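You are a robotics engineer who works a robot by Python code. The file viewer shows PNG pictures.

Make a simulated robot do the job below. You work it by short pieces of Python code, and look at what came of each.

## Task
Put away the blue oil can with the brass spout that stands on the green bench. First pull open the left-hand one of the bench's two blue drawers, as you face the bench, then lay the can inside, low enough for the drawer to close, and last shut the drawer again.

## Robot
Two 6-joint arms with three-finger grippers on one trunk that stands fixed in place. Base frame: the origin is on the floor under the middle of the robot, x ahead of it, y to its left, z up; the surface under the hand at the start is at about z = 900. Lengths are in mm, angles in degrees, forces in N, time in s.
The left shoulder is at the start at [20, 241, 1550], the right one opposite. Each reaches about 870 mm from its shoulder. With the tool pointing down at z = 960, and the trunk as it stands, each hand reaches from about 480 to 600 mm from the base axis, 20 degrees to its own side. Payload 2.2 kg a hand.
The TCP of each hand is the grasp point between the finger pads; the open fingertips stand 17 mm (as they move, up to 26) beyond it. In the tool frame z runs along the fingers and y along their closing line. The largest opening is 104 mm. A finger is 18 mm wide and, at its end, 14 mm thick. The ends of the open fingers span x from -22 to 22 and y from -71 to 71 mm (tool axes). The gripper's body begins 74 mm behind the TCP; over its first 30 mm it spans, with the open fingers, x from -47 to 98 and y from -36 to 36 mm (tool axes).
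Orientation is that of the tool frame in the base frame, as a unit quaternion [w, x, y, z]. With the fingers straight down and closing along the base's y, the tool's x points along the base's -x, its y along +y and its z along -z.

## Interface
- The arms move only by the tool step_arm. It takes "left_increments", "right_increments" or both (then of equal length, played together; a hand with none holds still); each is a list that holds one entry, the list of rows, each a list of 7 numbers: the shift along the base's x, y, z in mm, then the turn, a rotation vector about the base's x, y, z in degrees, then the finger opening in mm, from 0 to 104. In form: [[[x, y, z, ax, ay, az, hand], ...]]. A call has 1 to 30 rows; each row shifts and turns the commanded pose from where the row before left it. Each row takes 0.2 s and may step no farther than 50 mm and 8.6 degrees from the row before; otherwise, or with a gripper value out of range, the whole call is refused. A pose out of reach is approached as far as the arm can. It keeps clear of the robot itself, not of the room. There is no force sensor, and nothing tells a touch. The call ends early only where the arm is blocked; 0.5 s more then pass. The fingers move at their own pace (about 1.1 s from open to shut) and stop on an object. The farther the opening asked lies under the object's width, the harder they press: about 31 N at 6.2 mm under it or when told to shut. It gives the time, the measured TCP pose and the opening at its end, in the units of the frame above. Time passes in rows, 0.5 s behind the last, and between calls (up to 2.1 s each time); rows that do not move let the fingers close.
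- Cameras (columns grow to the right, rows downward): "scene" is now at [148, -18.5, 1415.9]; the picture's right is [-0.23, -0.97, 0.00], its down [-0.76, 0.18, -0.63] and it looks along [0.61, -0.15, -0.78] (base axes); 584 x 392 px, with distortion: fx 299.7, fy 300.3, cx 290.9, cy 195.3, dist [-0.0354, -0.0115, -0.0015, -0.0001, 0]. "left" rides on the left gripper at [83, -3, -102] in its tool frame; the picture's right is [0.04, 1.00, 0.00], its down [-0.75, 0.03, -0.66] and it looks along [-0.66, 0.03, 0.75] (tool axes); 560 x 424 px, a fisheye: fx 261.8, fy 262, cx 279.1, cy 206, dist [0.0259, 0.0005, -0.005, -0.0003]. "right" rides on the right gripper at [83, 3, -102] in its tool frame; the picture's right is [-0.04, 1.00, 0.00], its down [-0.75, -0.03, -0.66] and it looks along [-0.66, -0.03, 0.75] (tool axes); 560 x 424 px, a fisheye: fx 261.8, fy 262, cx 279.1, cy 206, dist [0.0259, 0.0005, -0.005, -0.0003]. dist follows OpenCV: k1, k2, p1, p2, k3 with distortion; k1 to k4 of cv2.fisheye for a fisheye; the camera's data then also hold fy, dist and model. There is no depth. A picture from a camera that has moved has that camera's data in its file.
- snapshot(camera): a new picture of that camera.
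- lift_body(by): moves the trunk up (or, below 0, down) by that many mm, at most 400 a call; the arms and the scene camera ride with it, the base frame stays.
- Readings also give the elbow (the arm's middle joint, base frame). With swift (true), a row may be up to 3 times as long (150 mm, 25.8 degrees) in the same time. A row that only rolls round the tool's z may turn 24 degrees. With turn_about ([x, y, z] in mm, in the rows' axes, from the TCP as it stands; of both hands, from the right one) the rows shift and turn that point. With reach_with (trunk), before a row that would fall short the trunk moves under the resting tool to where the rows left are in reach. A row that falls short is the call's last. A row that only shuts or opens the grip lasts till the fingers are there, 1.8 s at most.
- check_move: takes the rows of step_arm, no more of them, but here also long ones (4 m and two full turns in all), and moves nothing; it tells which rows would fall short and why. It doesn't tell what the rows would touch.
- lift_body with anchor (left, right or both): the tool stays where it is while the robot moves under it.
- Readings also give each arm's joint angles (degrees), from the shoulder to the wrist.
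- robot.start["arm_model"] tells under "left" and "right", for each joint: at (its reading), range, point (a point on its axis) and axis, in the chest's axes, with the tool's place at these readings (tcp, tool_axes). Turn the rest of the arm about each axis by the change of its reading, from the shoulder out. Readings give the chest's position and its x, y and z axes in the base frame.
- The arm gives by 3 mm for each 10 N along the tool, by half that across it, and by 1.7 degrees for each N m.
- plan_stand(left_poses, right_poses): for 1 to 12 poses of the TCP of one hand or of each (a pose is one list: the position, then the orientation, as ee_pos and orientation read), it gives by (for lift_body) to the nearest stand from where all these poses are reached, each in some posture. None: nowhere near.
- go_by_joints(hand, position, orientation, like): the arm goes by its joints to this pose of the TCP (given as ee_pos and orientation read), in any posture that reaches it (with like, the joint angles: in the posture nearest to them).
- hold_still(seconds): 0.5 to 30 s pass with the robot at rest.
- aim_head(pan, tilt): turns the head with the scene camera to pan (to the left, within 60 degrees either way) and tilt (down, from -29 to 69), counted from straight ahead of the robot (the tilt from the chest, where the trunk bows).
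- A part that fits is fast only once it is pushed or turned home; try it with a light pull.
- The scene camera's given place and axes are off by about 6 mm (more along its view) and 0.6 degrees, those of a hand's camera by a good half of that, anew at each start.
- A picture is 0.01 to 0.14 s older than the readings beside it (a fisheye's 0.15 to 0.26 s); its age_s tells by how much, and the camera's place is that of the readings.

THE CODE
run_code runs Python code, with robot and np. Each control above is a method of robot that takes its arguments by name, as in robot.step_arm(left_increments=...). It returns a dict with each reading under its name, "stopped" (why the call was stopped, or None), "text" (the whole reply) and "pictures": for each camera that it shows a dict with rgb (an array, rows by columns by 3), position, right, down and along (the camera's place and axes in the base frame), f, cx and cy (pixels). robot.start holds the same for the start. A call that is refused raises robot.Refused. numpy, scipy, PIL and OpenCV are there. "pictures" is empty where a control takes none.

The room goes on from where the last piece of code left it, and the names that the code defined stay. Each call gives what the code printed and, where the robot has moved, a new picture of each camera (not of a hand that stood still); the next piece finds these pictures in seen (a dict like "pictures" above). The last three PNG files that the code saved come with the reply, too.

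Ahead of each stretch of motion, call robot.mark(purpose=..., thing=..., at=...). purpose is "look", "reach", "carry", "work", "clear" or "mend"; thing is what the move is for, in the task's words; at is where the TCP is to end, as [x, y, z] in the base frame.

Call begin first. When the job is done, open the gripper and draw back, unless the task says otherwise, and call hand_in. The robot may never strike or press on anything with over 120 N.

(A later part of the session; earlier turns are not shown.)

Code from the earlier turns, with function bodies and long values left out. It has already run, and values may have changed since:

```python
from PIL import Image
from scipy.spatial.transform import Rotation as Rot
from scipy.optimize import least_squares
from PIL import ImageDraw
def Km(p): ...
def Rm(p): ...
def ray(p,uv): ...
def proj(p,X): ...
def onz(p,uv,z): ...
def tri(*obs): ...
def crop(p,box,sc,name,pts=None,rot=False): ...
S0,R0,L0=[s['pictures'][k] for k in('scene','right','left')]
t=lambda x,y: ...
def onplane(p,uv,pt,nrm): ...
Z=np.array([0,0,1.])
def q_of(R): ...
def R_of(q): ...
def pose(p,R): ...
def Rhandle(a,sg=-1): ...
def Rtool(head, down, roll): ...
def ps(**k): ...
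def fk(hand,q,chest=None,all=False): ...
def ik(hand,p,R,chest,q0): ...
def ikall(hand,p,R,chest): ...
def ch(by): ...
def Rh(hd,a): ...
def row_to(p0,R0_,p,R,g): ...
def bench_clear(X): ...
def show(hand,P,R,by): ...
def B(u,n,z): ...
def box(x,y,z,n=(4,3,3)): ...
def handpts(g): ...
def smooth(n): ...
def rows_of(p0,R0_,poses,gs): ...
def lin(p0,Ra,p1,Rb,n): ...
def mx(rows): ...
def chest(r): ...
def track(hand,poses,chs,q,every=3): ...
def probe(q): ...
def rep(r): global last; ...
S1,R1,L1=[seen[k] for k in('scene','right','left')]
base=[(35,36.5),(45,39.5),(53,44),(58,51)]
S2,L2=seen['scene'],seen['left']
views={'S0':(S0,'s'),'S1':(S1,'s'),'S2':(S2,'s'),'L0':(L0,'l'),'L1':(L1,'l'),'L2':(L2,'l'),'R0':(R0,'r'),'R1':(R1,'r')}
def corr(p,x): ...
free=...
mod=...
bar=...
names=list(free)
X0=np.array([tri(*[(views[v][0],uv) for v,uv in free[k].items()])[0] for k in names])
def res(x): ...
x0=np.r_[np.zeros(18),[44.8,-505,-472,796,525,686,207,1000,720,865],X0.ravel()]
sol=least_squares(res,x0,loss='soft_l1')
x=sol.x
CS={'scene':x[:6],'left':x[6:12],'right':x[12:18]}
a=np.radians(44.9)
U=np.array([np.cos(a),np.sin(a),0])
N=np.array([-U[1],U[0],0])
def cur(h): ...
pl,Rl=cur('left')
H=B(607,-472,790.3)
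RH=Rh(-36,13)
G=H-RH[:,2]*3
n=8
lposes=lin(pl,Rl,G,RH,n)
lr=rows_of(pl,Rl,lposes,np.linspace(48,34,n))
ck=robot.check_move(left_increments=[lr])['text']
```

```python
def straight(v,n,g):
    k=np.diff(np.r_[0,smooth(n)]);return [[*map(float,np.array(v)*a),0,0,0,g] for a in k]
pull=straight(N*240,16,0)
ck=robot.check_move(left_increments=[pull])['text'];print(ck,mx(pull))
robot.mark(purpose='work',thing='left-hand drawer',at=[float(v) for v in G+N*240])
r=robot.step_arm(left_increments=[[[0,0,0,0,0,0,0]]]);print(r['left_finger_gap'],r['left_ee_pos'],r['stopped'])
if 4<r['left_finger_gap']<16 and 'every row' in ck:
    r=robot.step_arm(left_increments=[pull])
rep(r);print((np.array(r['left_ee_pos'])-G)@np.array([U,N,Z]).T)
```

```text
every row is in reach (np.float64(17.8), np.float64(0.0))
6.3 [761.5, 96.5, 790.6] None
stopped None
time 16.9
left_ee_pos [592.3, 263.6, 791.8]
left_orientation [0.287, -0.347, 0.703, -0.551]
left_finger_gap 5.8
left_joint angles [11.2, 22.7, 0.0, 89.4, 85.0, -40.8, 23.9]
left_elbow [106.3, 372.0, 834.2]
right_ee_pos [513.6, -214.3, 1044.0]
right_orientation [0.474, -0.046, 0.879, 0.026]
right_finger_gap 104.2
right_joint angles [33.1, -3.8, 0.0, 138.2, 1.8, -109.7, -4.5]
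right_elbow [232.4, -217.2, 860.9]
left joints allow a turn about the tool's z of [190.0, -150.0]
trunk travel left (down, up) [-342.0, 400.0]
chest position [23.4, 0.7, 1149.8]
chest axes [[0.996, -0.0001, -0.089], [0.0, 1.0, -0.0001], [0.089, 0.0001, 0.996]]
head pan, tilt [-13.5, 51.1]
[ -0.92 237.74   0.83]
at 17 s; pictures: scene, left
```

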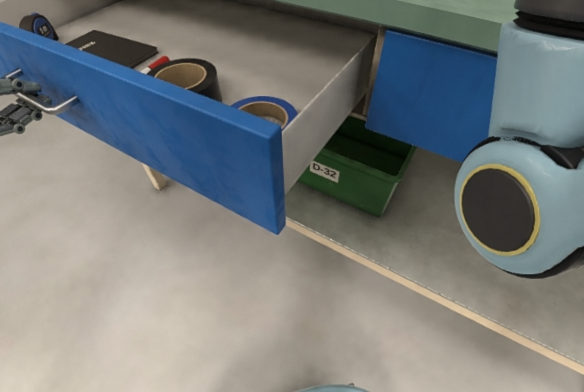

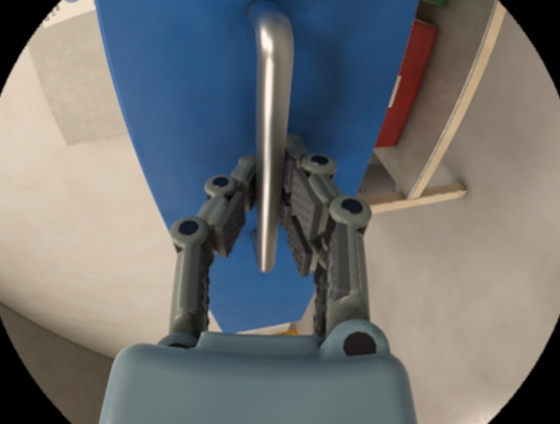

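```python
S3=seen['scene']
crop(S3,(200,0,400,240),5,'a.png');crop(S3,(0,0,240,130),6,'b.png')
BM=np.array([U,N,Z]).T
def C(p,k): return corr(p,CS[k])
V=C(S3,'scene')
print('front TR',onplane(V,(269,136),N*(-506.5+238),N)@BM,'BR',onplane(V,(279,235),N*(-506.5+238),N)@BM)
```

```text
front TR [ 204.49 -268.5   862.68] BR [ 202.75 -268.5   714.72]
at 17 s; pictures: a.png, b.png
```

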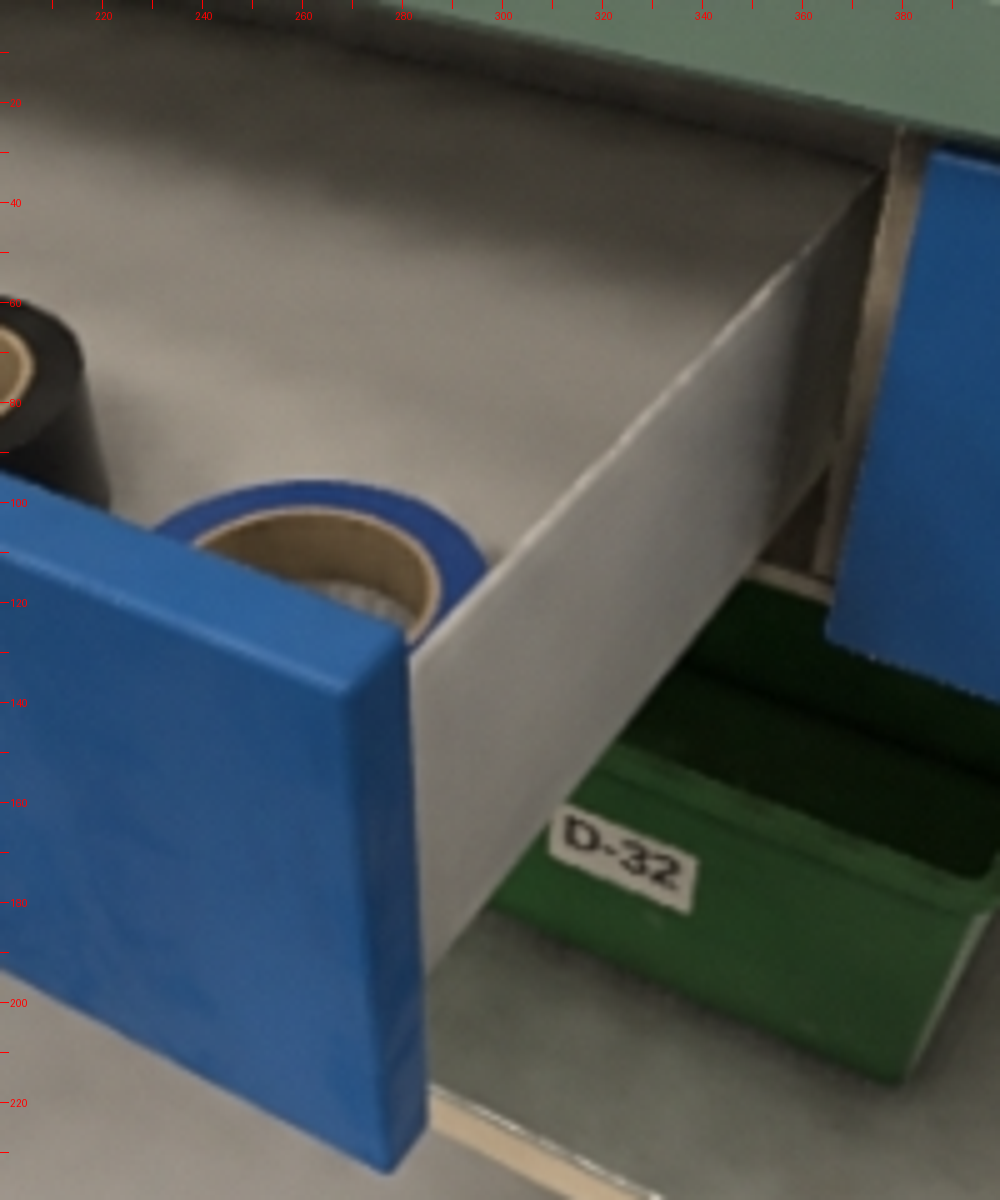

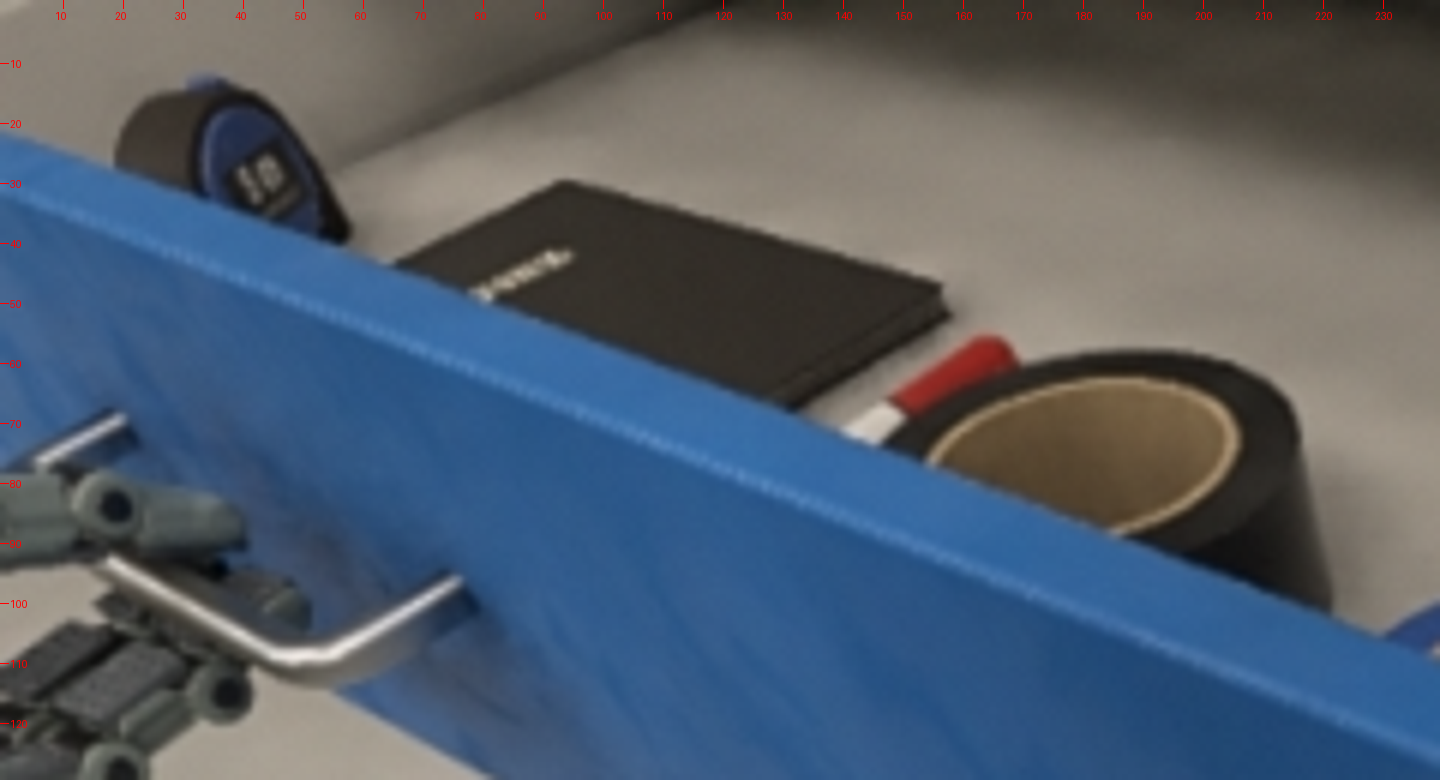

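```python
np.set_printoptions(precision=1)
for u in(210,216,222,228):
    print(u,'top',[onplane(V,uv,U*u,U)@BM for uv in[(283,130),(330,81),(375,34)]],'bot',[onplane(V,uv,U*u,U)@BM for uv in[(285,195),(330,137),(365,93)]])
for n_ in(-525,):
    print('divider',[onplane(V,uv,N*n_,N)@BM for uv in[(378.5,26),(362,112),(365,116),(350,112)]])
print('panel back',onplane(V,(280.5,125),U*204.5,U)@BM)
print('bench edge lower',[onplane(V,uv,N*-480,N)@BM for uv in[(280,1),(340,15),(398,29)]])
print('bench edge top',[onz(C(S2,'scene'),uv,907)@BM for uv in[(400,1),(450,11),(495,21)]])
for zf in(730,740,750):
    print(zf,'back',[onz(V,uv,zf)@BM for uv in[(260,6),(320,20),(372,33)]],'left',[onz(V,uv,zf)@BM for uv in[(58,27),(115,1)]])
    print('  book',onz(V,(158,52),zf)@BM,'blue',[onz(V,uv,zf+24)@BM for uv in[(265,96),(285,101),(296,111),(235,103)]],'black',[onz(V,uv,zf+48)@BM for uv in[(190,58),(210,63),(216,72)]],'marker',onz(V,(166,57),zf+12)@BM)
```

```text
210 top [array([ 210. , -296.8,  846.3]), array([ 210. , -389.2,  846. ]), array([ 210. , -518.8,  846.1])] bot [array([ 210. , -295.5,  755.8]), array([ 210. , -406.8,  757. ]), array([ 210. , -526.5,  755.6])]
216 top [array([ 216. , -305.8,  837.4]), array([ 216. , -402.9,  837.1]), array([ 216. , -539.3,  837.3])] bot [array([ 216. , -304.4,  742.3]), array([ 216. , -421.4,  743.5]), array([ 216. , -547.3,  742.1])]
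222 top [array([ 222. , -314.8,  828.6]), array([ 222. , -416.7,  828.2]), array([ 222. , -559.8,  828.4])] bot [array([ 222. , -313.3,  728.7]), array([ 222. , -436.1,  730. ]), array([ 222. , -568.2,  728.5])]
228 top [array([ 228. , -323.8,  819.7]), array([ 228. , -430.5,  819.4]), array([ 228. , -580.2,  819.5])] bot [array([ 228. , -322.3,  715.2]), array([ 228. , -450.8,  716.5]), array([ 228. , -589.1,  715. ])]
divider [array([ 209.3, -525. ,  854. ]), array([ 208.3, -525. ,  722.4]), array([ 202.1, -525. ,  717. ]), array([ 228.2, -525. ,  715. ])]
panel back [ 204.5 -285.2  861.9]
bench edge lower [array([ 328.9, -480. ,  875.8]), array([ 244.8, -480. ,  874.7]), array([ 173.9, -480. ,  873.9])]
bench edge top [array([ 174.6, -462. ,  907. ]), array([ 126. , -463.5,  907. ]), array([  85.3, -464.2,  907. ])]
730 back [array([ 596.7, -794.6,  730. ]), array([ 425.1, -791.9,  730. ]), array([ 296. , -788.5,  730. ])] left [array([ 974.5, -471.2,  730. ]), array([ 981.2, -648.1,  730. ])]
  book [ 640.3 -494.7  730. ] blue [array([ 339. , -444.4,  754. ]), array([ 305.6, -448.7,  754. ]), array([ 278.9, -435.8,  754. ]), array([ 367.6, -406.9,  754. ])] black [array([ 485.1, -443.5,  778. ]), array([ 444.9, -447. ,  778. ]), array([ 418.3, -430.5,  778. ])] marker [ 588.  -472.4  742. ]
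740 back [array([ 579.2, -771.2,  740. ]), array([ 413.5, -768.7,  740. ]), array([ 289. , -765.3,  740. ])] left [array([ 943.9, -459.1,  740. ]), array([ 950.3, -629.9,  740. ])]
  book [ 621.3 -481.8  740. ] blue [array([ 329.7, -432.2,  764. ]), array([ 297.6, -436.3,  764. ]), array([ 271.9, -423.9,  764. ]), array([ 357.2, -396.1,  764. ])] black [array([ 468.7, -430.1,  788. ]), array([ 430.3, -433.5,  788. ]), array([ 404.8, -417.7,  788. ])] marker [ 570.1 -459.7  752. ]
750 back [array([ 561.7, -747.8,  750. ]), array([ 402. , -745.4,  750. ]), array([ 281.9, -742.1,  750. ])] left [array([ 913.2, -447. ,  750. ]), array([ 919.5, -611.6,  750. ])]
  book [ 602.3 -468.8  750. ] blue [array([ 320.4, -420. ,  774. ]), array([ 289.6, -424. ,  774. ]), array([ 264.9, -412.1,  774. ]), array([ 346.9, -385.4,  774. ])] black [array([ 452.4, -416.7,  798. ]), array([ 415.6, -420. ,  798. ]), array([ 391.2, -404.8,  798. ])] marker [ 552.1 -447.   762. ]
at 17 s; pictures: none, as the robot has not moved
```

```python
import re
pr,Rr=cur('right');CH=chest(last)
print(fk('right',last['right_joint angles'],CH)[0],pr)
def rows_q(hand,qs,p0,R0_,chs,g=104):
    return rows_of(p0,R0_,[fk(hand,np.array(q,float),chs) for q in qs],[g]*len(qs))
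qc=np.array(last['right_joint angles'])
for j1,j4 in[(5,70),(12,60),(18,50),(24,45),(30,40),(35,40),(40,35),(45,35),(50,30),(60,30)]:
    q1=np.array([j1,0,0,j4,0,-60,0.])
    qs=[qc+(q1-qc)*k for k in np.linspace(.2,1,5)]+[q1+np.array([0,-j,0,0,0,0,0]) for j in np.arange(6,21,.75)]
    tx=robot.check_move(right_increments=[rows_q('right',qs,pr,Rr,CH)])['text']
    mm=re.search(r'row (\d+)',tx)
    print(j1,j4,(qs[int(mm.group(1))-2][1] if mm else 'all'),re.search(r'\((.*?);',tx).group(1) if mm else '')
```

```text
[ 512.1 -213.5 1044. ] [ 513.6 -214.3 1044. ]
5 70 -8.25 row 10: the arm would meet the robot's body
12 60 -8.25 row 10: the arm would meet the robot's body
18 50 -8.25 row 10: the arm would meet the robot's body
24 45 -9.75 row 12: the arm would meet the robot's body
30 40 -11.25 row 14: the arm would meet the robot's body
35 40 -12.75 row 16: the arm would meet the robot's body
40 35 -14.25 row 18: the arm would meet the robot's body
45 35 -15.0 row 19: the arm would meet the robot's body
50 30 -16.5 row 21: the arm would meet the robot's body
60 30 -18.0 row 23: the arm would meet the robot's body
at 17 s; pictures: scene
```

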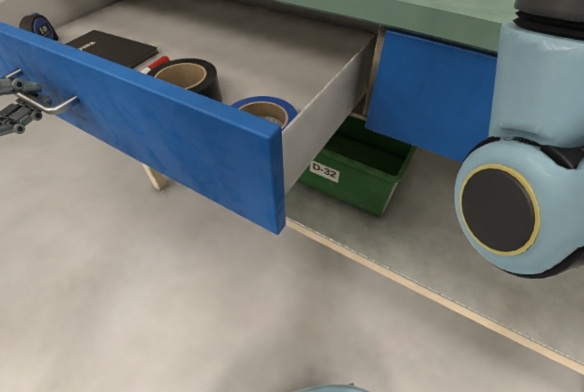

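```python
def cyl(r,z0,z1,nz=4,n=12,axis='z',c=(0,0,0)):
    P=np.array([[r*np.cos(a),r*np.sin(a),z] for z in np.linspace(z0,z1,nz) for a in np.arange(n)*2*np.pi/n])
    if axis=='y':P=P[:,[0,2,1]]
    return P+c
def wire(d,V,P0,R,bx,box_,sc,col):
    (x0,x1),(y0,y1),(z0,z1)=bx
    c=np.array([[a,b,e] for a in(x0,x1) for b in(y0,y1) for e in(z0,z1)],float);uv=(proj(V,c@R.T+P0)-box_[:2]+.5)*sc
    for i in range(8):
        for j in(1,2,4):
            if not i&j: d.line([*uv[i],*uv[i|j]],fill=col)
bx=(290,100,480,240);crop(S1,bx,6,'a.png');im=Image.open('a.png');d=ImageDraw.Draw(im);V1=C(S1,'scene')
P0=np.array([513.1,-214.6,1044.2]);R_=R_of([0.474,-0.046,0.879,0.026])
wire(d,V1,P0,R_,((-27,27),(-36,36),(-125,-74)),bx,6,'yellow')
wire(d,V1,P0,R_,((-47,-27),(-18,18),(-130,-90)),bx,6,'red')
wire(d,V1,P0,R_,((68,103),(-13,19),(-130,-92)),bx,6,'cyan')
wire(d,V1,P0,R_,((-22,22),(52,71),(-30,20)),bx,6,'lime')
for P in (cyl(38,-135,-165,2,36),cyl(25,45,45,1,30,'y',(0,0,-212))):
    for u_,v_ in (proj(V1,P@R_.T+P0)-bx[:2]+.5)*6: d.ellipse([u_-1.5,v_-1.5,u_+1.5,v_+1.5],fill='magenta')
im.save('a.png')
crop(S1,(0,0,150,80),8,'b.png')
```

```text
at 17 s; pictures: a.png, b.png
```

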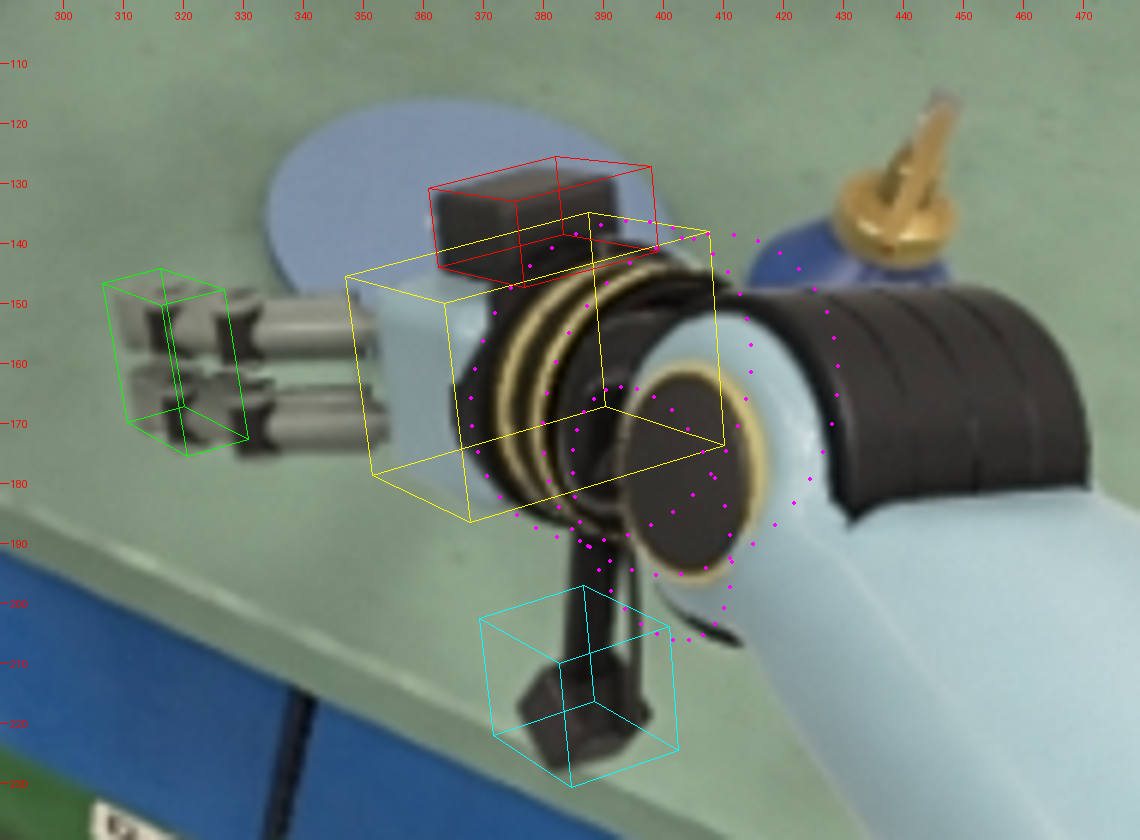

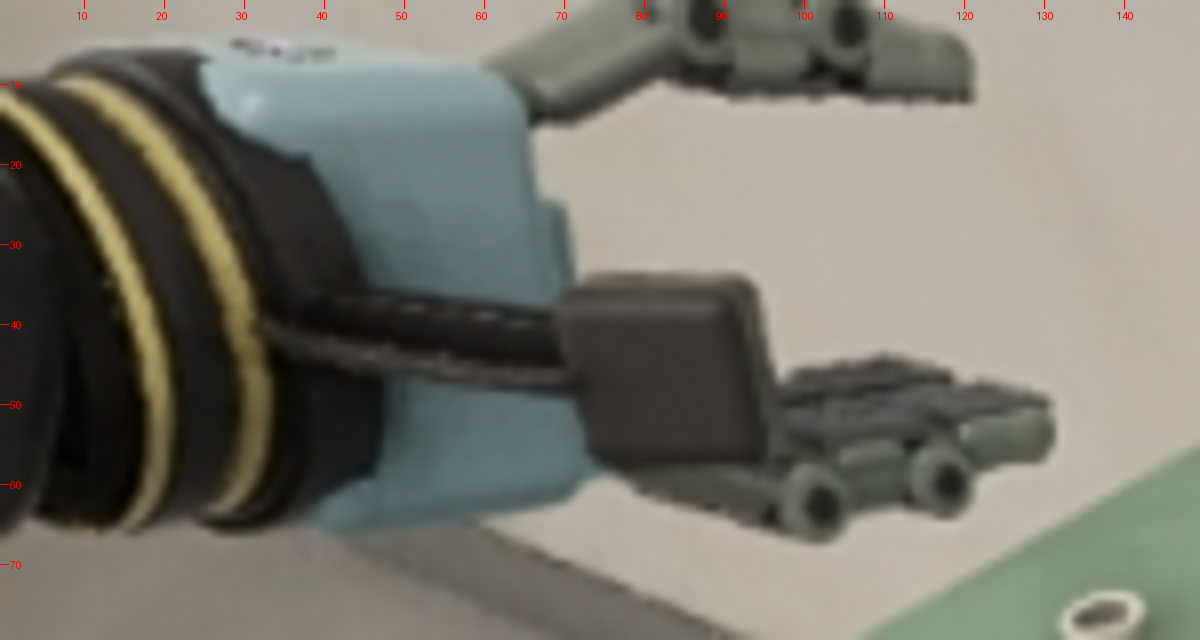

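```python
V0=C(R0,'right');V1r=C(R1,'right')
for z in(903,906,909):
    P=np.array([onz(V0,b,z)[:2] for b in [(104,118.5),(112,114.5),(120,116),(128,121),(134,129),(137.5,139),(136.5,148)]]+[onz(V1r,b,z)[:2] for b in base])
    r_=least_squares(lambda q:np.linalg.norm(P-q[:2],axis=1)-q[2],[550,-434,36]);print(z,r_.x,r_.fun)
cc=np.array([546,-434,907.]);tip=np.array([463.2,-352.6,1083.8]);sd=tip-cc;sd[2]=0;sd/=np.linalg.norm(sd);print(np.degrees(np.arctan2(sd[1],sd[0])))
w=np.cross(Z,sd)
for uv in [(72,186),(66,190),(60,193),(55,190),(53,182),(53.5,165),(57,147),(61.5,134),(77,198),(69,209),(68,200),(85,190)]:
    X=onplane(V0,uv,cc,w)-cc;print(uv,round(X@sd),round(X[2]))
def hgt(V,uv,rad):
    o,d=ray(V,uv);tt=((cc[:2]-o[:2])@d[:2])/(d[:2]@d[:2]);X=o+tt*d;return round(X[2]-cc[2],1),round(np.linalg.norm(X[:2]-cc[:2]),1)
print([hgt(V1r,uv,0) for uv in[(58,55),(53,120),(30.5,153),(33.5,155),(33.5,168),(23,178),(24,193)]])
```

```text
903 [ 547.8 -438.6   37.3] [-1.1  1.   0.9  0.8  0.1  0.5  0.3 -1.6 -1.  -0.3  0.4]
906 [ 545.9 -434.6   36.3] [-0.5  0.7  0.1 -0.3 -1.  -0.4  0.1  0.3  0.3  0.5  0.2]
909 [ 543.9 -430.5   35.3] [ 0.1  0.4 -0.8 -1.6 -2.3 -1.2 -0.   2.2  1.7  1.3  0.2]
135.4885027263008
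(72, 186) -1 124
(66, 190) 7 140
(60, 193) 17 155
(55, 190) 36 168
(53, 182) 55 175
(53.5, 165) 83 180
(57, 147) 104 179
(61.5, 134) 117 177
(77, 198) -57 95
(69, 209) -59 117
(68, 200) -26 127
(85, 190) -65 68
[(np.float64(-0.5), np.float64(35.8)), (np.float64(63.3), np.float64(37.5)), (np.float64(91.3), np.float64(16.0)), (np.float64(93.3), np.float64(18.9)), (np.float64(104.6), np.float64(18.5)), (np.float64(112.2), np.float64(7.8)), (np.float64(125.1), np.float64(7.7))]
at 17 s; pictures: none, as the robot has not moved
```

```python
CC=np.array([546,-434.3,906.5]);SD=np.array([np.cos(np.radians(135.5)),np.sin(np.radians(135.5)),0]);RC0=np.array([SD,np.cross(Z,SD),Z]).T
def poly(pts,n=3):
    pts=np.array(pts,float);return np.vstack([np.linspace(a,b,n,endpoint=False) for a,b in zip(pts[:-1],pts[1:])]+[pts[-1:]])
def xz(P,y=0): return np.c_[P[:,0],np.full(len(P),y),P[:,1]]
spout=xz(poly([(0,125),(7,140),(17,155),(36,168),(55,175),(83,180),(104,179),(117,177)]))
hpath=poly([(-16,93),(-57,95),(-63,80),(-63,35),(-55,22),(-36,18)],4)
handle=np.vstack([xz(hpath,6),xz(hpath,-6)])
lever=np.vstack([xz(poly([(-5,122),(-26,127),(-62,117)]),y) for y in(-5,5)])
body=np.vstack([cyl(36.3,0,64,2,24),cyl(18.5,93,105,2,12)])
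def sbox(P,lo,hi):
    lo=np.array(lo,float);hi=np.array(hi,float);q=np.abs(P-(lo+hi)/2)-(hi-lo)/2
    return np.linalg.norm(np.maximum(q,0),axis=1)+np.minimum(q.max(1),0)
def scyl(P,c,r,z0,z1):
    q=np.c_[np.linalg.norm(P[:,:2]-c,axis=1)-r,np.abs(P[:,2]-(z0+z1)/2)-(z1-z0)/2]
    return np.linalg.norm(np.maximum(q,0),axis=1)+np.minimum(q.max(1),0)
def hboxes(g):
    return {'f2':((-22,g/2-2,-35),(22,g/2+18,21)),'f1':((-9,-g/2-18,-35),(9,-g/2+2,21)),
     'l2':((-22,26,-74),(22,g/2+12,-35)),'l1':((-9,-g/2-12,-74),(9,-26,-35)),
     'palm':((-27,-36,-125),(27,36,-74)),'blk':((-47,-18,-130),(-27,18,-88)),'cam':((66,-14,-130),(103,20,-90)),'stalk':((30,-8,-140),(80,14,-108)),
     'fl':((-36,-36,-180),(36,36,-125))}
def hcloud(g):
    P=[box(*zip(lo,hi),(3,3,4)) for k,(lo,hi) in hboxes(g).items() if k not in('fl','f1','f2')]
    for sg,xw in((1,22),(-1,9)):
        P.append(np.array([[x_,sg*(g/2+dy),z_] for x_ in(-xw,0,xw) for dy,z_ in[(0,21),(11,20),(14,8),(19,-3),(19,-30),(0,0)]]))
    P.append(cyl(37,-125,-180,3,12));return np.vstack(P)
def hsd(P,g): return {k:sbox(P,lo,hi).min() for k,(lo,hi) in hboxes(g).items()}
def scene_sd(P,PULL):
    Q=P@BM;o=PULL-238
    return {'bench':sbox(Q,(-700,-1200,853),(1100,-478,907)).min(),
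     'side':sbox(Q,(218,-1000,725),(224,-285+o,832)).min(),
     'front':sbox(Q,(204,-287+o,712),(1010,-268+o,863)).min(),
     'blue':scyl(Q,(325,-398+o),56,731,757).min(),'black':scyl(Q,(468,-396+o),56,731,781).min(),
     'floor':Q[:,2].min()-731}
def chs(by):
    k=-by/400;return np.array([23.5*k,.7,1549.3+by]),Rot.from_euler('y',5.1*k,degrees=True).as_matrix()
def j2min(j1): return np.interp(j1,[18,24,30,35,40,45,50,60],[-8.25,-9.75,-11.25,-12.75,-14.25,-15,-16.5,-18])
# wrist -> j1,j2,j4 (closed form by Newton on 3 joints)
def wr(hand,q3,chs_):
    q=np.array([q3[0],q3[1],0,q3[2],0,0,0]);return fk(hand,q,chs_,True)[2]
def Rlay(ah,e,tilt,side):
    h=np.radians(ah);a=np.array([np.cos(h)*np.cos(np.radians(tilt)),np.sin(h)*np.cos(np.radians(tilt)),np.sin(np.radians(tilt))])
    s0=side*np.array([-np.sin(h),np.cos(h),0]);up=np.cross(a,s0)*side
    sp=s0*np.cos(np.radians(e))+up*np.sin(np.radians(e));return np.array([sp,np.cross(a,sp),a]).T
def grip(hd,b,gh,back,roll):
    R=Rtool(hd,b,roll);P=CC+Z*gh-R[:,2]*back
    return P,R,(P-CC)@RC0,RC0.T@R
for roll in(0,180):
  for hd in(5,0,-5,-10):
    for b in(15,25,35,45,55):
        P,R,pc,Rc=grip(hd,b,36,4,roll)
        o=[min(hsd((Q-pc)@Rc,g).values()) for Q,g in[(spout,100),(handle,73),(handle,96),(lever,96),(body[48:],96)]]
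        print(roll,hd,b,np.array(o),'bench',((hcloud(100)@R.T+P)[:,2].min()-906.5).round())
```

```text
0 5 15 [70.9  7.5 13.5 71.2 34.6] bench -39.0
0 5 25 [63.   8.3 14.5 63.1 27.6] bench -18.0
0 5 35 [45.3  9.3 14.7 48.1 21.4] bench 6.0
0 5 45 [27.3  9.6 14.  33.6 15.4] bench 8.0
0 5 55 [ 9.9  9.1 13.1 21.3 11. ] bench 9.0
0 0 15 [70.9 10.2 17.4 71.5 34.4] bench -39.0
0 0 25 [62.5 11.2 18.2 63.7 27.5] bench -18.0
0 0 35 [44.7 12.  18.2 48.8 21.5] bench 6.0
0 0 45 [26.7 12.  17.3 34.2 15.8] bench 8.0
0 0 55 [ 9.3 11.2 16.5 21.7 10.5] bench 9.0
0 -5 15 [70.9 13.  20.9 71.7 34.3] bench -39.0
0 -5 25 [61.5 14.2 21.7 64.4 27.7] bench -18.0
0 -5 35 [44.1 14.7 21.7 49.4 21.8] bench 6.0
0 -5 45 [26.1 14.5 20.7 34.7 16.2] bench 8.0
0 -5 55 [ 6.4 13.4 20.2 22.1 10.2] bench 9.0
0 -10 15 [70.9 16.  24.4 71.5 34.3] bench -39.0
0 -10 25 [59.3 17.1 25.1 64.5 27.9] bench -18.0
0 -10 35 [38.6 17.4 25.1 50.  22.2] bench 6.0
0 -10 45 [19.9 17.  24.2 35.3 15.7] bench 8.0
0 -10 55 [ 1.3 15.9 23.7 22.5 10.2] bench 9.0
180 5 15 [41.9  6.7 13.5 65.7 34.3] bench 10.0
180 5 25 [22.7  8.3 11.9 57.2 27.6] bench 9.0
180 5 35 [ 9.9  9.3 10.  44.2 21.7] bench 8.0
180 5 45 [ 2.   9.6  9.9 33.3 16.3] bench 8.0
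180 5 55 [ 6.8  7.9  7.9 23.  10.2] bench 9.0
180 0 15 [37.9  9.8 17.4 66.1 34.4] bench 10.0
180 0 25 [19.5 11.2 16.2 57.7 27.5] bench 9.0
180 0 35 [ 7.6 12.  14.3 44.7 21.5] bench 8.0
180 0 45 [ 1.3 12.  13.9 33.6 15.7] bench 8.0
180 0 55 [ 7.7 11.2 11.9 23.6 10.6] bench 9.0
180 -5 15 [33.8 12.9 20.9 66.4 34.7] bench 10.0
180 -5 25 [15.8 14.2 20.3 58.3 27.7] bench 9.0
180 -5 35 [ 5.3 14.7 18.4 45.2 21.4] bench 8.0
180 -5 45 [ 0.6 14.5 17.7 34.  15.4] bench 8.0
180 -5 55 [ 6.4 13.4 15.7 24.2 11. ] bench 9.0
180 -10 15 [29.6 15.9 24.4 66.8 34.9] bench 10.0
180 -10 25 [12.1 17.1 24.5 58.8 28. ] bench 9.0
180 -10 35 [ 2.9 17.4 22.7 45.7 21.6] bench 8.0
180 -10 45 [-0.8 17.  21.8 34.4 15.3] bench 8.0
180 -10 55 [ 1.3 15.6 20.  24.8 10.9] bench 9.0
at 17 s; pictures: none, as the robot has not moved
```

```python
from scipy.optimize import minimize
def armq(W,chs_,x0=(28,-10,35)):
    r=least_squares(lambda v:wr('right',v,chs_)[5]-W,x0,bounds=([-60,-40,2],[100,120,144]),max_nfev=25);return r.x,np.linalg.norm(r.fun)
# table: best (largest) wrist y for wrist x, with the elbow bent by at least 28 degrees
tab=[]
for j1 in np.arange(10,50,2.):
    p=wr('right',(j1,j2min(j1),28),chs(-150))[5];tab.append(p)
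tab=np.array(tab);print(tab[::2])
ymax=lambda x:np.interp(x,tab[:,0],tab[:,1])
canall=np.vstack([body,handle,spout,lever])
def evalp(v,side,PULL,verbose=False):
    hd,b,ah,e,u_,n_=v
    P,R,pc,Rc=grip(hd,b,40,1,0);RL=Rlay(ah,e,0,side);Gc=B(u_,n_,731+36.3);O=Gc-RL[:,2]*40
    Rt=RL@Rc;Pt=O+RL@pc;m={}
    for nm,Q,g in[('sp',spout,100),('hn',handle,73)]: m['grip_'+nm]=min(hsd((Q-pc)@Rc,g).values())+(3 if nm=='hn' else -4)
    W=Pt-Rt[:,2]*212
    hp=np.vstack([hcloud(88)@Rt.T+Pt,W+45*np.array([-N,-Z,(-N-Z)/1.414])])
    for k,d in scene_sd(hp,PULL).items(): m['hand_'+k]=d+(5 if k=='floor' else 0)
    cp=canall@RL.T+O
    for dz in(0,40,80,120):
        for k,d in scene_sd(cp+Z*dz,PULL).items():
            if k!='floor': m['can_'+k]=min(m.get('can_'+k,1e9),d)
    m['handle_floor']=(handle@RL.T+O)[:,2].min()-731+10
    m['reach']=ymax(W[0])-W[1]
    if verbose: print('  v',np.array(v),'W',W,'Pt',Pt,{k:round(float(d)) for k,d in m.items() if d<25})
    a=np.array(list(m.values()));return -2*np.log(np.exp(-a/2).sum())
for PULL in(330,360,390):
  for side,v0 in[(1,[3,45,-132,27,380,-375]),(-1,[-92,45,-120,27,390,-400])]:
    r_=minimize(lambda v:-evalp(v,side,PULL),v0,method='Nelder-Mead',options=dict(maxfev=700,initial_simplex=np.vstack([v0,v0+np.diag([4,4,6,3,10,10])])))
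    print(PULL,side,round(-r_.fun,1));evalp(r_.x,side,PULL,True)
```

```text
[[ 267.9 -149.1  796.1]
 [ 309.4 -149.1  814.3]
 [ 349.5 -149.1  835.4]
 [ 387.4 -138.1  860.7]
 [ 423.3 -127.2  888.8]
 [ 456.9 -116.3  919.5]
 [ 487.9 -103.2  952.9]
 [ 516.1  -90.2  988.5]
 [ 542.   -80.5 1025.4]
 [ 565.3  -72.4 1063.7]]
330 1 -8.3
  v [   3.8   57.5 -148.5   31.6  401.1 -415.8] W [ 435.  -122.5  880.1] Pt [576.9 -11.9 767.8] {'grip_sp': 0, 'grip_hn': 13, 'hand_bench': 25, 'hand_side': 3, 'hand_black': 16, 'hand_floor': 3, 'can_bench': -3, 'can_side': 21, 'can_blue': -8, 'can_black': 20, 'handle_floor': 8, 'reach': -1}
330 -1 5.7
  v [ -98.4   48.8 -127.8   31.7  397.5 -403.9] W [ 460.  -125.5  907.2] Pt [566.2  -6.1 768. ] {'grip_sp': 15, 'grip_hn': 8, 'hand_bench': 19, 'hand_blue': 11, 'hand_black': 16, 'hand_floor': 15, 'can_bench': 9, 'can_side': 24, 'can_blue': 23, 'can_black': 13, 'handle_floor': 8, 'reach': 11}
360 1 1.4
  v [  -0.2   51.3 -142.7   37.   379.6 -398.5] W [ 430.3 -131.1  899. ] Pt [549.7 -14.9 767.9] {'grip_sp': 9, 'grip_hn': 15, 'hand_side': 13, 'hand_floor': 4, 'can_bench': 5, 'can_side': 7, 'can_blue': 6, 'handle_floor': 4, 'reach': 6}
360 -1 7.9
  v [ -94.8   48.5 -112.5   28.9  404.2 -382.7] W [ 470.9 -123.   906. ] Pt [556.   13.6 768. ] {'grip_sp': 15, 'grip_hn': 11, 'hand_bench': 13, 'hand_blue': 15, 'hand_floor': 12, 'can_bench': 13, 'can_side': 14, 'can_black': 16, 'handle_floor': 11, 'reach': 13}
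390 1 2.9
  v [   3.5   48.9 -130.    34.5  367.2 -363.2] W [ 427.5 -132.8  906.2] Pt [516.1   1.3 768. ] {'grip_sp': 14, 'grip_hn': 13, 'hand_side': 9, 'hand_blue': 14, 'hand_floor': 5, 'can_bench': 7, 'can_side': 10, 'can_blue': 9, 'handle_floor': 6, 'reach': 7}
390 -1 8.0
  v [ -94.3   48.8 -110.8   28.6  405.4 -379.6] W [ 471.8 -122.6  904.7] Pt [554.7  16.6 767.9] {'grip_sp': 14, 'grip_hn': 11, 'hand_bench': 13, 'hand_floor': 11, 'can_bench': 15, 'can_side': 14, 'handle_floor': 11, 'reach': 12}
at 17 s; pictures: none, as the robot has not moved
```

```python
print(robot.check_move(left_increments=[straight(N*122,8,0)+straight(-RH[:,2]*60,4,40)])['text'])
robot.mark(purpose='work',thing='left-hand drawer',at=[float(v) for v in G+N*362])
cmd=240
for d,n in[(66,5),(28,3),(28,3)]:
    r=robot.step_arm(left_increments=[straight(N*d,n,0)]);cmd+=d
    off=(np.array(r['left_ee_pos'])-G)@BM;print(cmd,off,r['left_finger_gap'],r['stopped'])
    if cmd-off[1]>7 or r['stopped'] or r['left_finger_gap']<3: break
rep(r)
```

```text
every row is in reach
306 [ -0.2 306.1  -0.1] 5.8 None
334 [  0.3 334.5  -0.6] 5.8 None
362 [ -1.  363.   -0.1] 5.8 None
stopped None
time 20.4
left_ee_pos [503.8, 352.3, 790.9]
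left_orientation [0.288, -0.345, 0.703, -0.551]
left_finger_gap 5.8
left_joint angles [-5.9, 43.3, 0.0, 96.2, 118.1, -32.1, 7.5]
left_elbow [26.4, 477.8, 896.9]
right_ee_pos [513.2, -214.1, 1044.1]
right_orientation [0.474, -0.046, 0.879, 0.026]
right_finger_gap 104.2
right_joint angles [33.1, -3.8, 0.0, 138.2, 1.9, -109.7, -4.5]
right_elbow [228.0, -217.4, 858.3]
left joints allow a turn about the tool's z of [180.0, -160.0]
trunk travel left (down, up) [-342.0, 400.0]
chest position [22.8, 1.1, 1150.3]
chest axes [[0.9961, 0.0001, -0.0885], [-0.0002, 1.0, -0.0002], [0.0885, 0.0002, 0.9961]]
head pan, tilt [-13.5, 51.1]
at 20 s; pictures: scene, left
```

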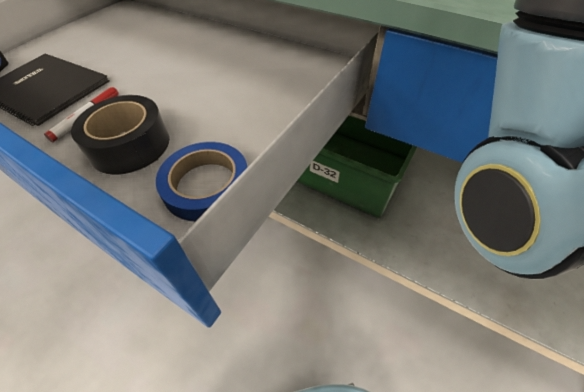

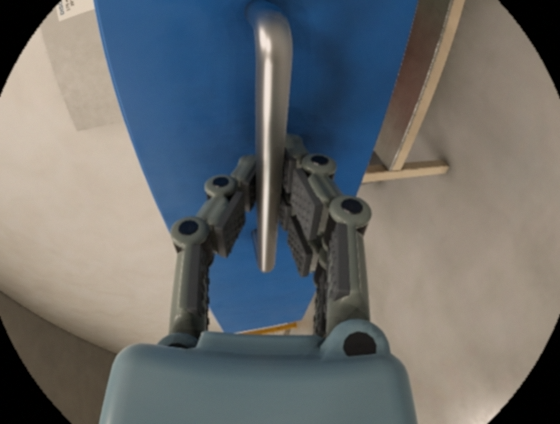

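```python
S4=seen['scene'];crop(S4,(20,40,270,240),5,'a.png');crop(S4,(150,0,400,330),4,'b.png')
```

```text
at 20 s; pictures: a.png, b.png
```

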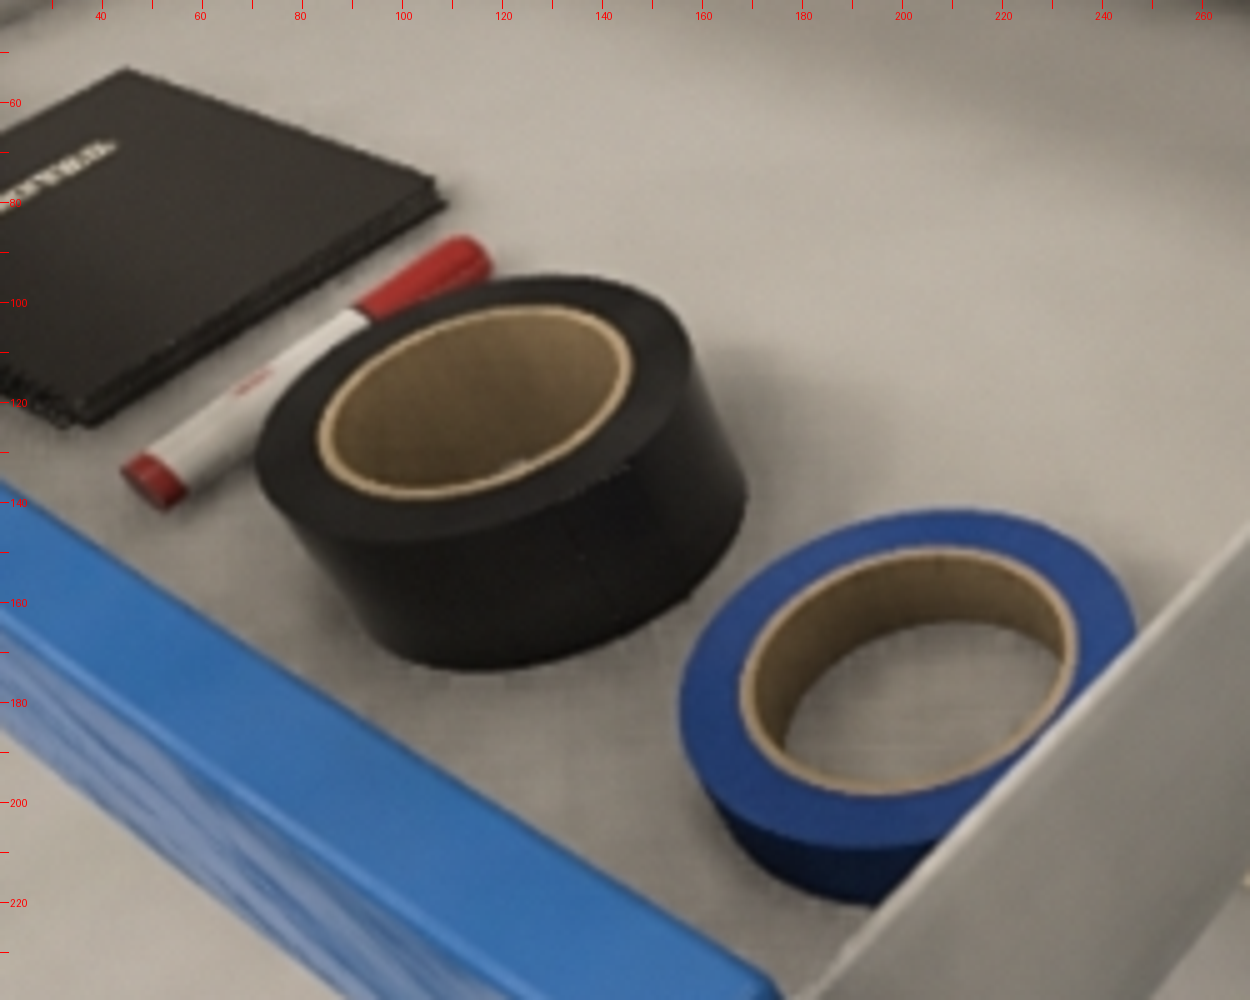

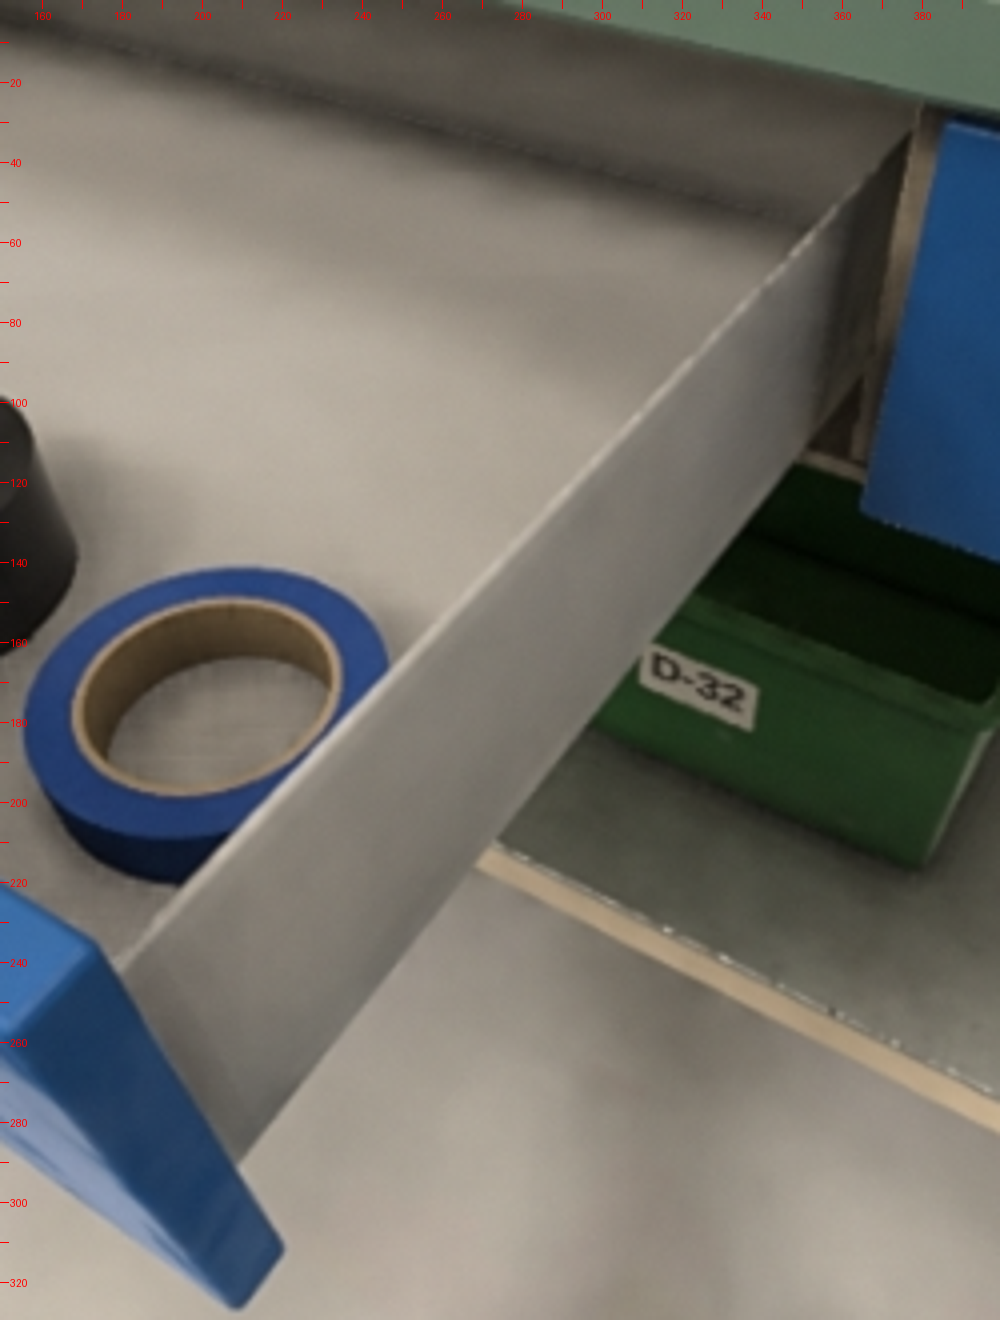

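```python
V3=C(S3,'scene');V4=C(S4,'scene');V3s=dict(V3);V3s['position']=V3['position']+N*125.3
for nm,a_,b_ in[('book bot',(158,51.7),(108.7,80.3)),('book top',(156,47),(106,75.3)),('book far',(93.5,29.4),(45,53.3)),('TR',(268,137.5),(152,259)),('TRb',(280.5,124.5),(173,235)),('BR',(277.5,234.5),(208.5,326.5)),('BRb',(285,224),(220,311.5))]:
    X,e=tri((V3s,a_),(V4,b_));print(nm,X@BM,e)
def circ(obs,x0):
    def f(x):
        return np.array([np.linalg.norm(onz(V,uv,x[2])[:2]-x[:2])-x[3] for V,uv in obs])
    r=least_squares(f,x0);return np.r_[r.x[:3]@BM,r.x[3]],np.abs(r.fun).max()
bl4=[(210,141.2),(235,148.5),(246,163),(180,149),(160,168),(155.5,182),(165,201),(190,209)];bl3=[(265,95.5),(285,101),(296,111),(235,103.5)]
print('blue',circ([(V4,p) for p in bl4]+[(V3s,p) for p in bl3],[*B(325,-275,755)[:2],755,55]))
bk4=[(130,94.5),(150,98.5),(158,112),(100,100),(71,130),(80,144),(100,148)];bk3=[(190,57.6),(210,62.5),(216,72),(165,61.5)]
print('black',circ([(V4,p) for p in bk4]+[(V3s,p) for p in bk3],[*B(468,-275,780)[:2],780,55]))
for zf in(725,730,735,740):
    P=np.array([onz(V4,p,zf) for p in[(168.5,139),(160,156),(140,168),(115,174),(100,171)]]);r=least_squares(lambda q:np.linalg.norm(P[:,:2]-q[:2],axis=1)-q[2],[*B(468,-275,0)[:2],55]);print(zf,'black base',np.r_[r.x[:2],0]@BM,r.x[2])
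    print('   back4',[onz(V4,p,zf)@BM for p in[(180,11),(260,32),(340,53)]],'back3',onz(V3s,(320,20),zf)@BM)
for u_ in(214,218,222):print(u_,[onplane(V4,p,U*u_,U)@BM for p in[(181,242),(280,134),(209,290),(300,177)]])
```

```text
book bot [ 657.3 -381.2  721.6] [0. 0.]
book top [ 659.9 -382.1  730.7] [0.1 0.1]
book far [ 871.  -377.   729.6] [0.1 0.1]
TR [ 208.4 -147.2  856.2] [0.3 0.3]
TRb [ 208.4 -165.6  857. ] [0.1 0.1]
BR [ 208.7 -147.3  705.6] [0.7 0.7]
BRb [ 208.9 -165.1  704.8] [0.4 0.4]
blue (array([ 323.5, -280.5,  744.3,   56.3]), np.float64(1.9418309964892373))
black (array([ 478.5, -281.8,  766.8,   58.6]), np.float64(1.8516991989589684))
725 black base [ 469.7 -277.9    0. ] 56.96077220744345
   back4 [array([ 769.9, -684.9,  725. ]), array([ 517.2, -680.2,  725. ]), array([ 321.2, -680.6,  725. ])] back3 [ 430.8 -678.3  725. ]
730 black base [ 463.3 -275.2    0. ] 55.98674741552323
   back4 [array([ 758.3, -675.3,  730. ]), array([ 510. , -670.6,  730. ]), array([ 317.4, -671.1,  730. ])] back3 [ 425.1 -666.6  730. ]
735 black base [ 456.9 -272.6    0. ] 55.01272216150354
   back4 [array([ 746.8, -665.7,  735. ]), array([ 502.7, -661.1,  735. ]), array([ 313.5, -661.5,  735. ])] back3 [ 419.3 -655.   735. ]
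740 black base [ 450.4 -269.9    0. ] 54.03869783375429
   back4 [array([ 735.2, -656.1,  740. ]), array([ 495.5, -651.6,  740. ]), array([ 309.6, -652. ,  740. ])] back3 [ 413.5 -643.4  740. ]
214 [array([ 214. , -169.9,  836.8]), array([ 214. , -297.4,  839.6]), array([ 214. , -169. ,  749.5]), array([ 214. , -335.6,  744.9])]
218 [array([ 218. , -171.4,  830.8]), array([ 218. , -303.2,  833.6]), array([ 218. , -170.5,  740.5]), array([ 218. , -342.7,  735.8])]
222 [array([ 222. , -173. ,  824.8]), array([ 222. , -309. ,  827.7]), array([ 222. , -172.1,  731.6]), array([ 222. , -349.7,  726.7])]
at 20 s; pictures: none, as the robot has not moved
```

```python
pl,Rl=cur('left');HOPEN=pl.copy()
robot.mark(purpose='clear',thing='left-hand drawer',at=[float(v) for v in pl-RH[:,2]*58])
r=robot.step_arm(left_increments=[[[0,0,0,0,0,0,34]]+straight(-RH[:,2]*58,5,34)]);print(r['left_ee_pos'],r['left_finger_gap'],r['stopped'])
L5=r['pictures'].get('left');S5=r['pictures'].get('scene')
if not r['stopped'] and r['left_finger_gap']>28:
    robot.mark(purpose='reach',thing='blue oil can',at=[546,-434,946])
    r=robot.lift_body(by=290,anchor='right')
rep(r)
```

```text
[459.7, 385.8, 804.7] 33.9 None
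stopped None
time 27.3
left_ee_pos [459.1, 386.2, 1093.2]
left_orientation [0.293, -0.343, 0.704, -0.549]
left_finger_gap 33.9
left_joint angles [-17.6, 53.2, 0.0, 97.5, 138.2, -29.0, -5.7]
left_elbow [-14.7, 519.4, 1229.3]
right_ee_pos [513.9, -214.3, 1043.3]
right_orientation [0.474, -0.046, 0.879, 0.025]
right_finger_gap 104.2
right_joint angles [-4.2, -2.0, 0.0, 111.9, 5.3, -51.3, -8.3]
right_elbow [24.7, -227.9, 1091.5]
trunk travel left (down, up) [-632.0, 110.0]
chest position [1.3, -0.1, 1436.8]
chest axes [[1.0, 0.0, -0.0029], [0.0, 1.0, -0.0001], [0.0029, 0.0001, 1.0]]
head pan, tilt [-13.5, 51.1]
at 27 s; pictures: scene, left
```

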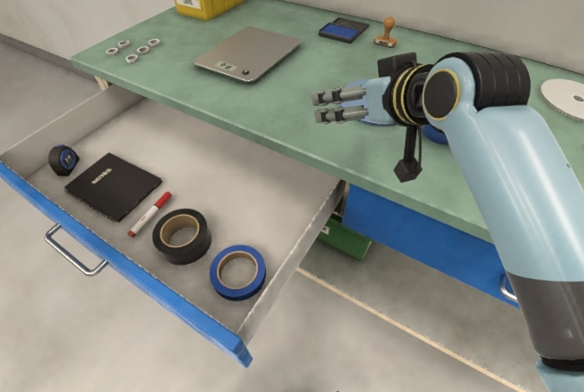

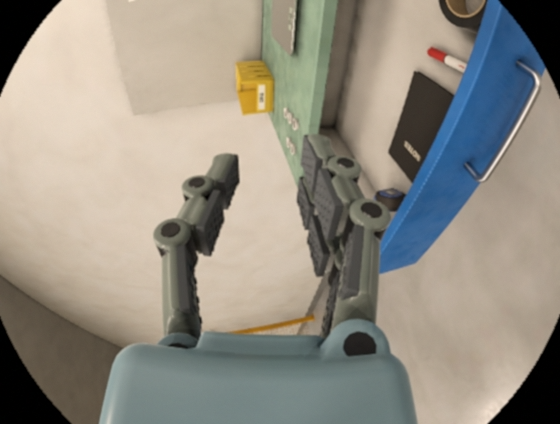

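```python
S6,L6=seen['scene'],seen['left']
crop(S6,(50,130,200,290),7,'a.png');crop(S6,(190,150,380,380),5,'b.png');crop(L6,(300,0,560,280),4,'c.png')
```

```text
at 27 s; pictures: a.png, b.png, c.png
```

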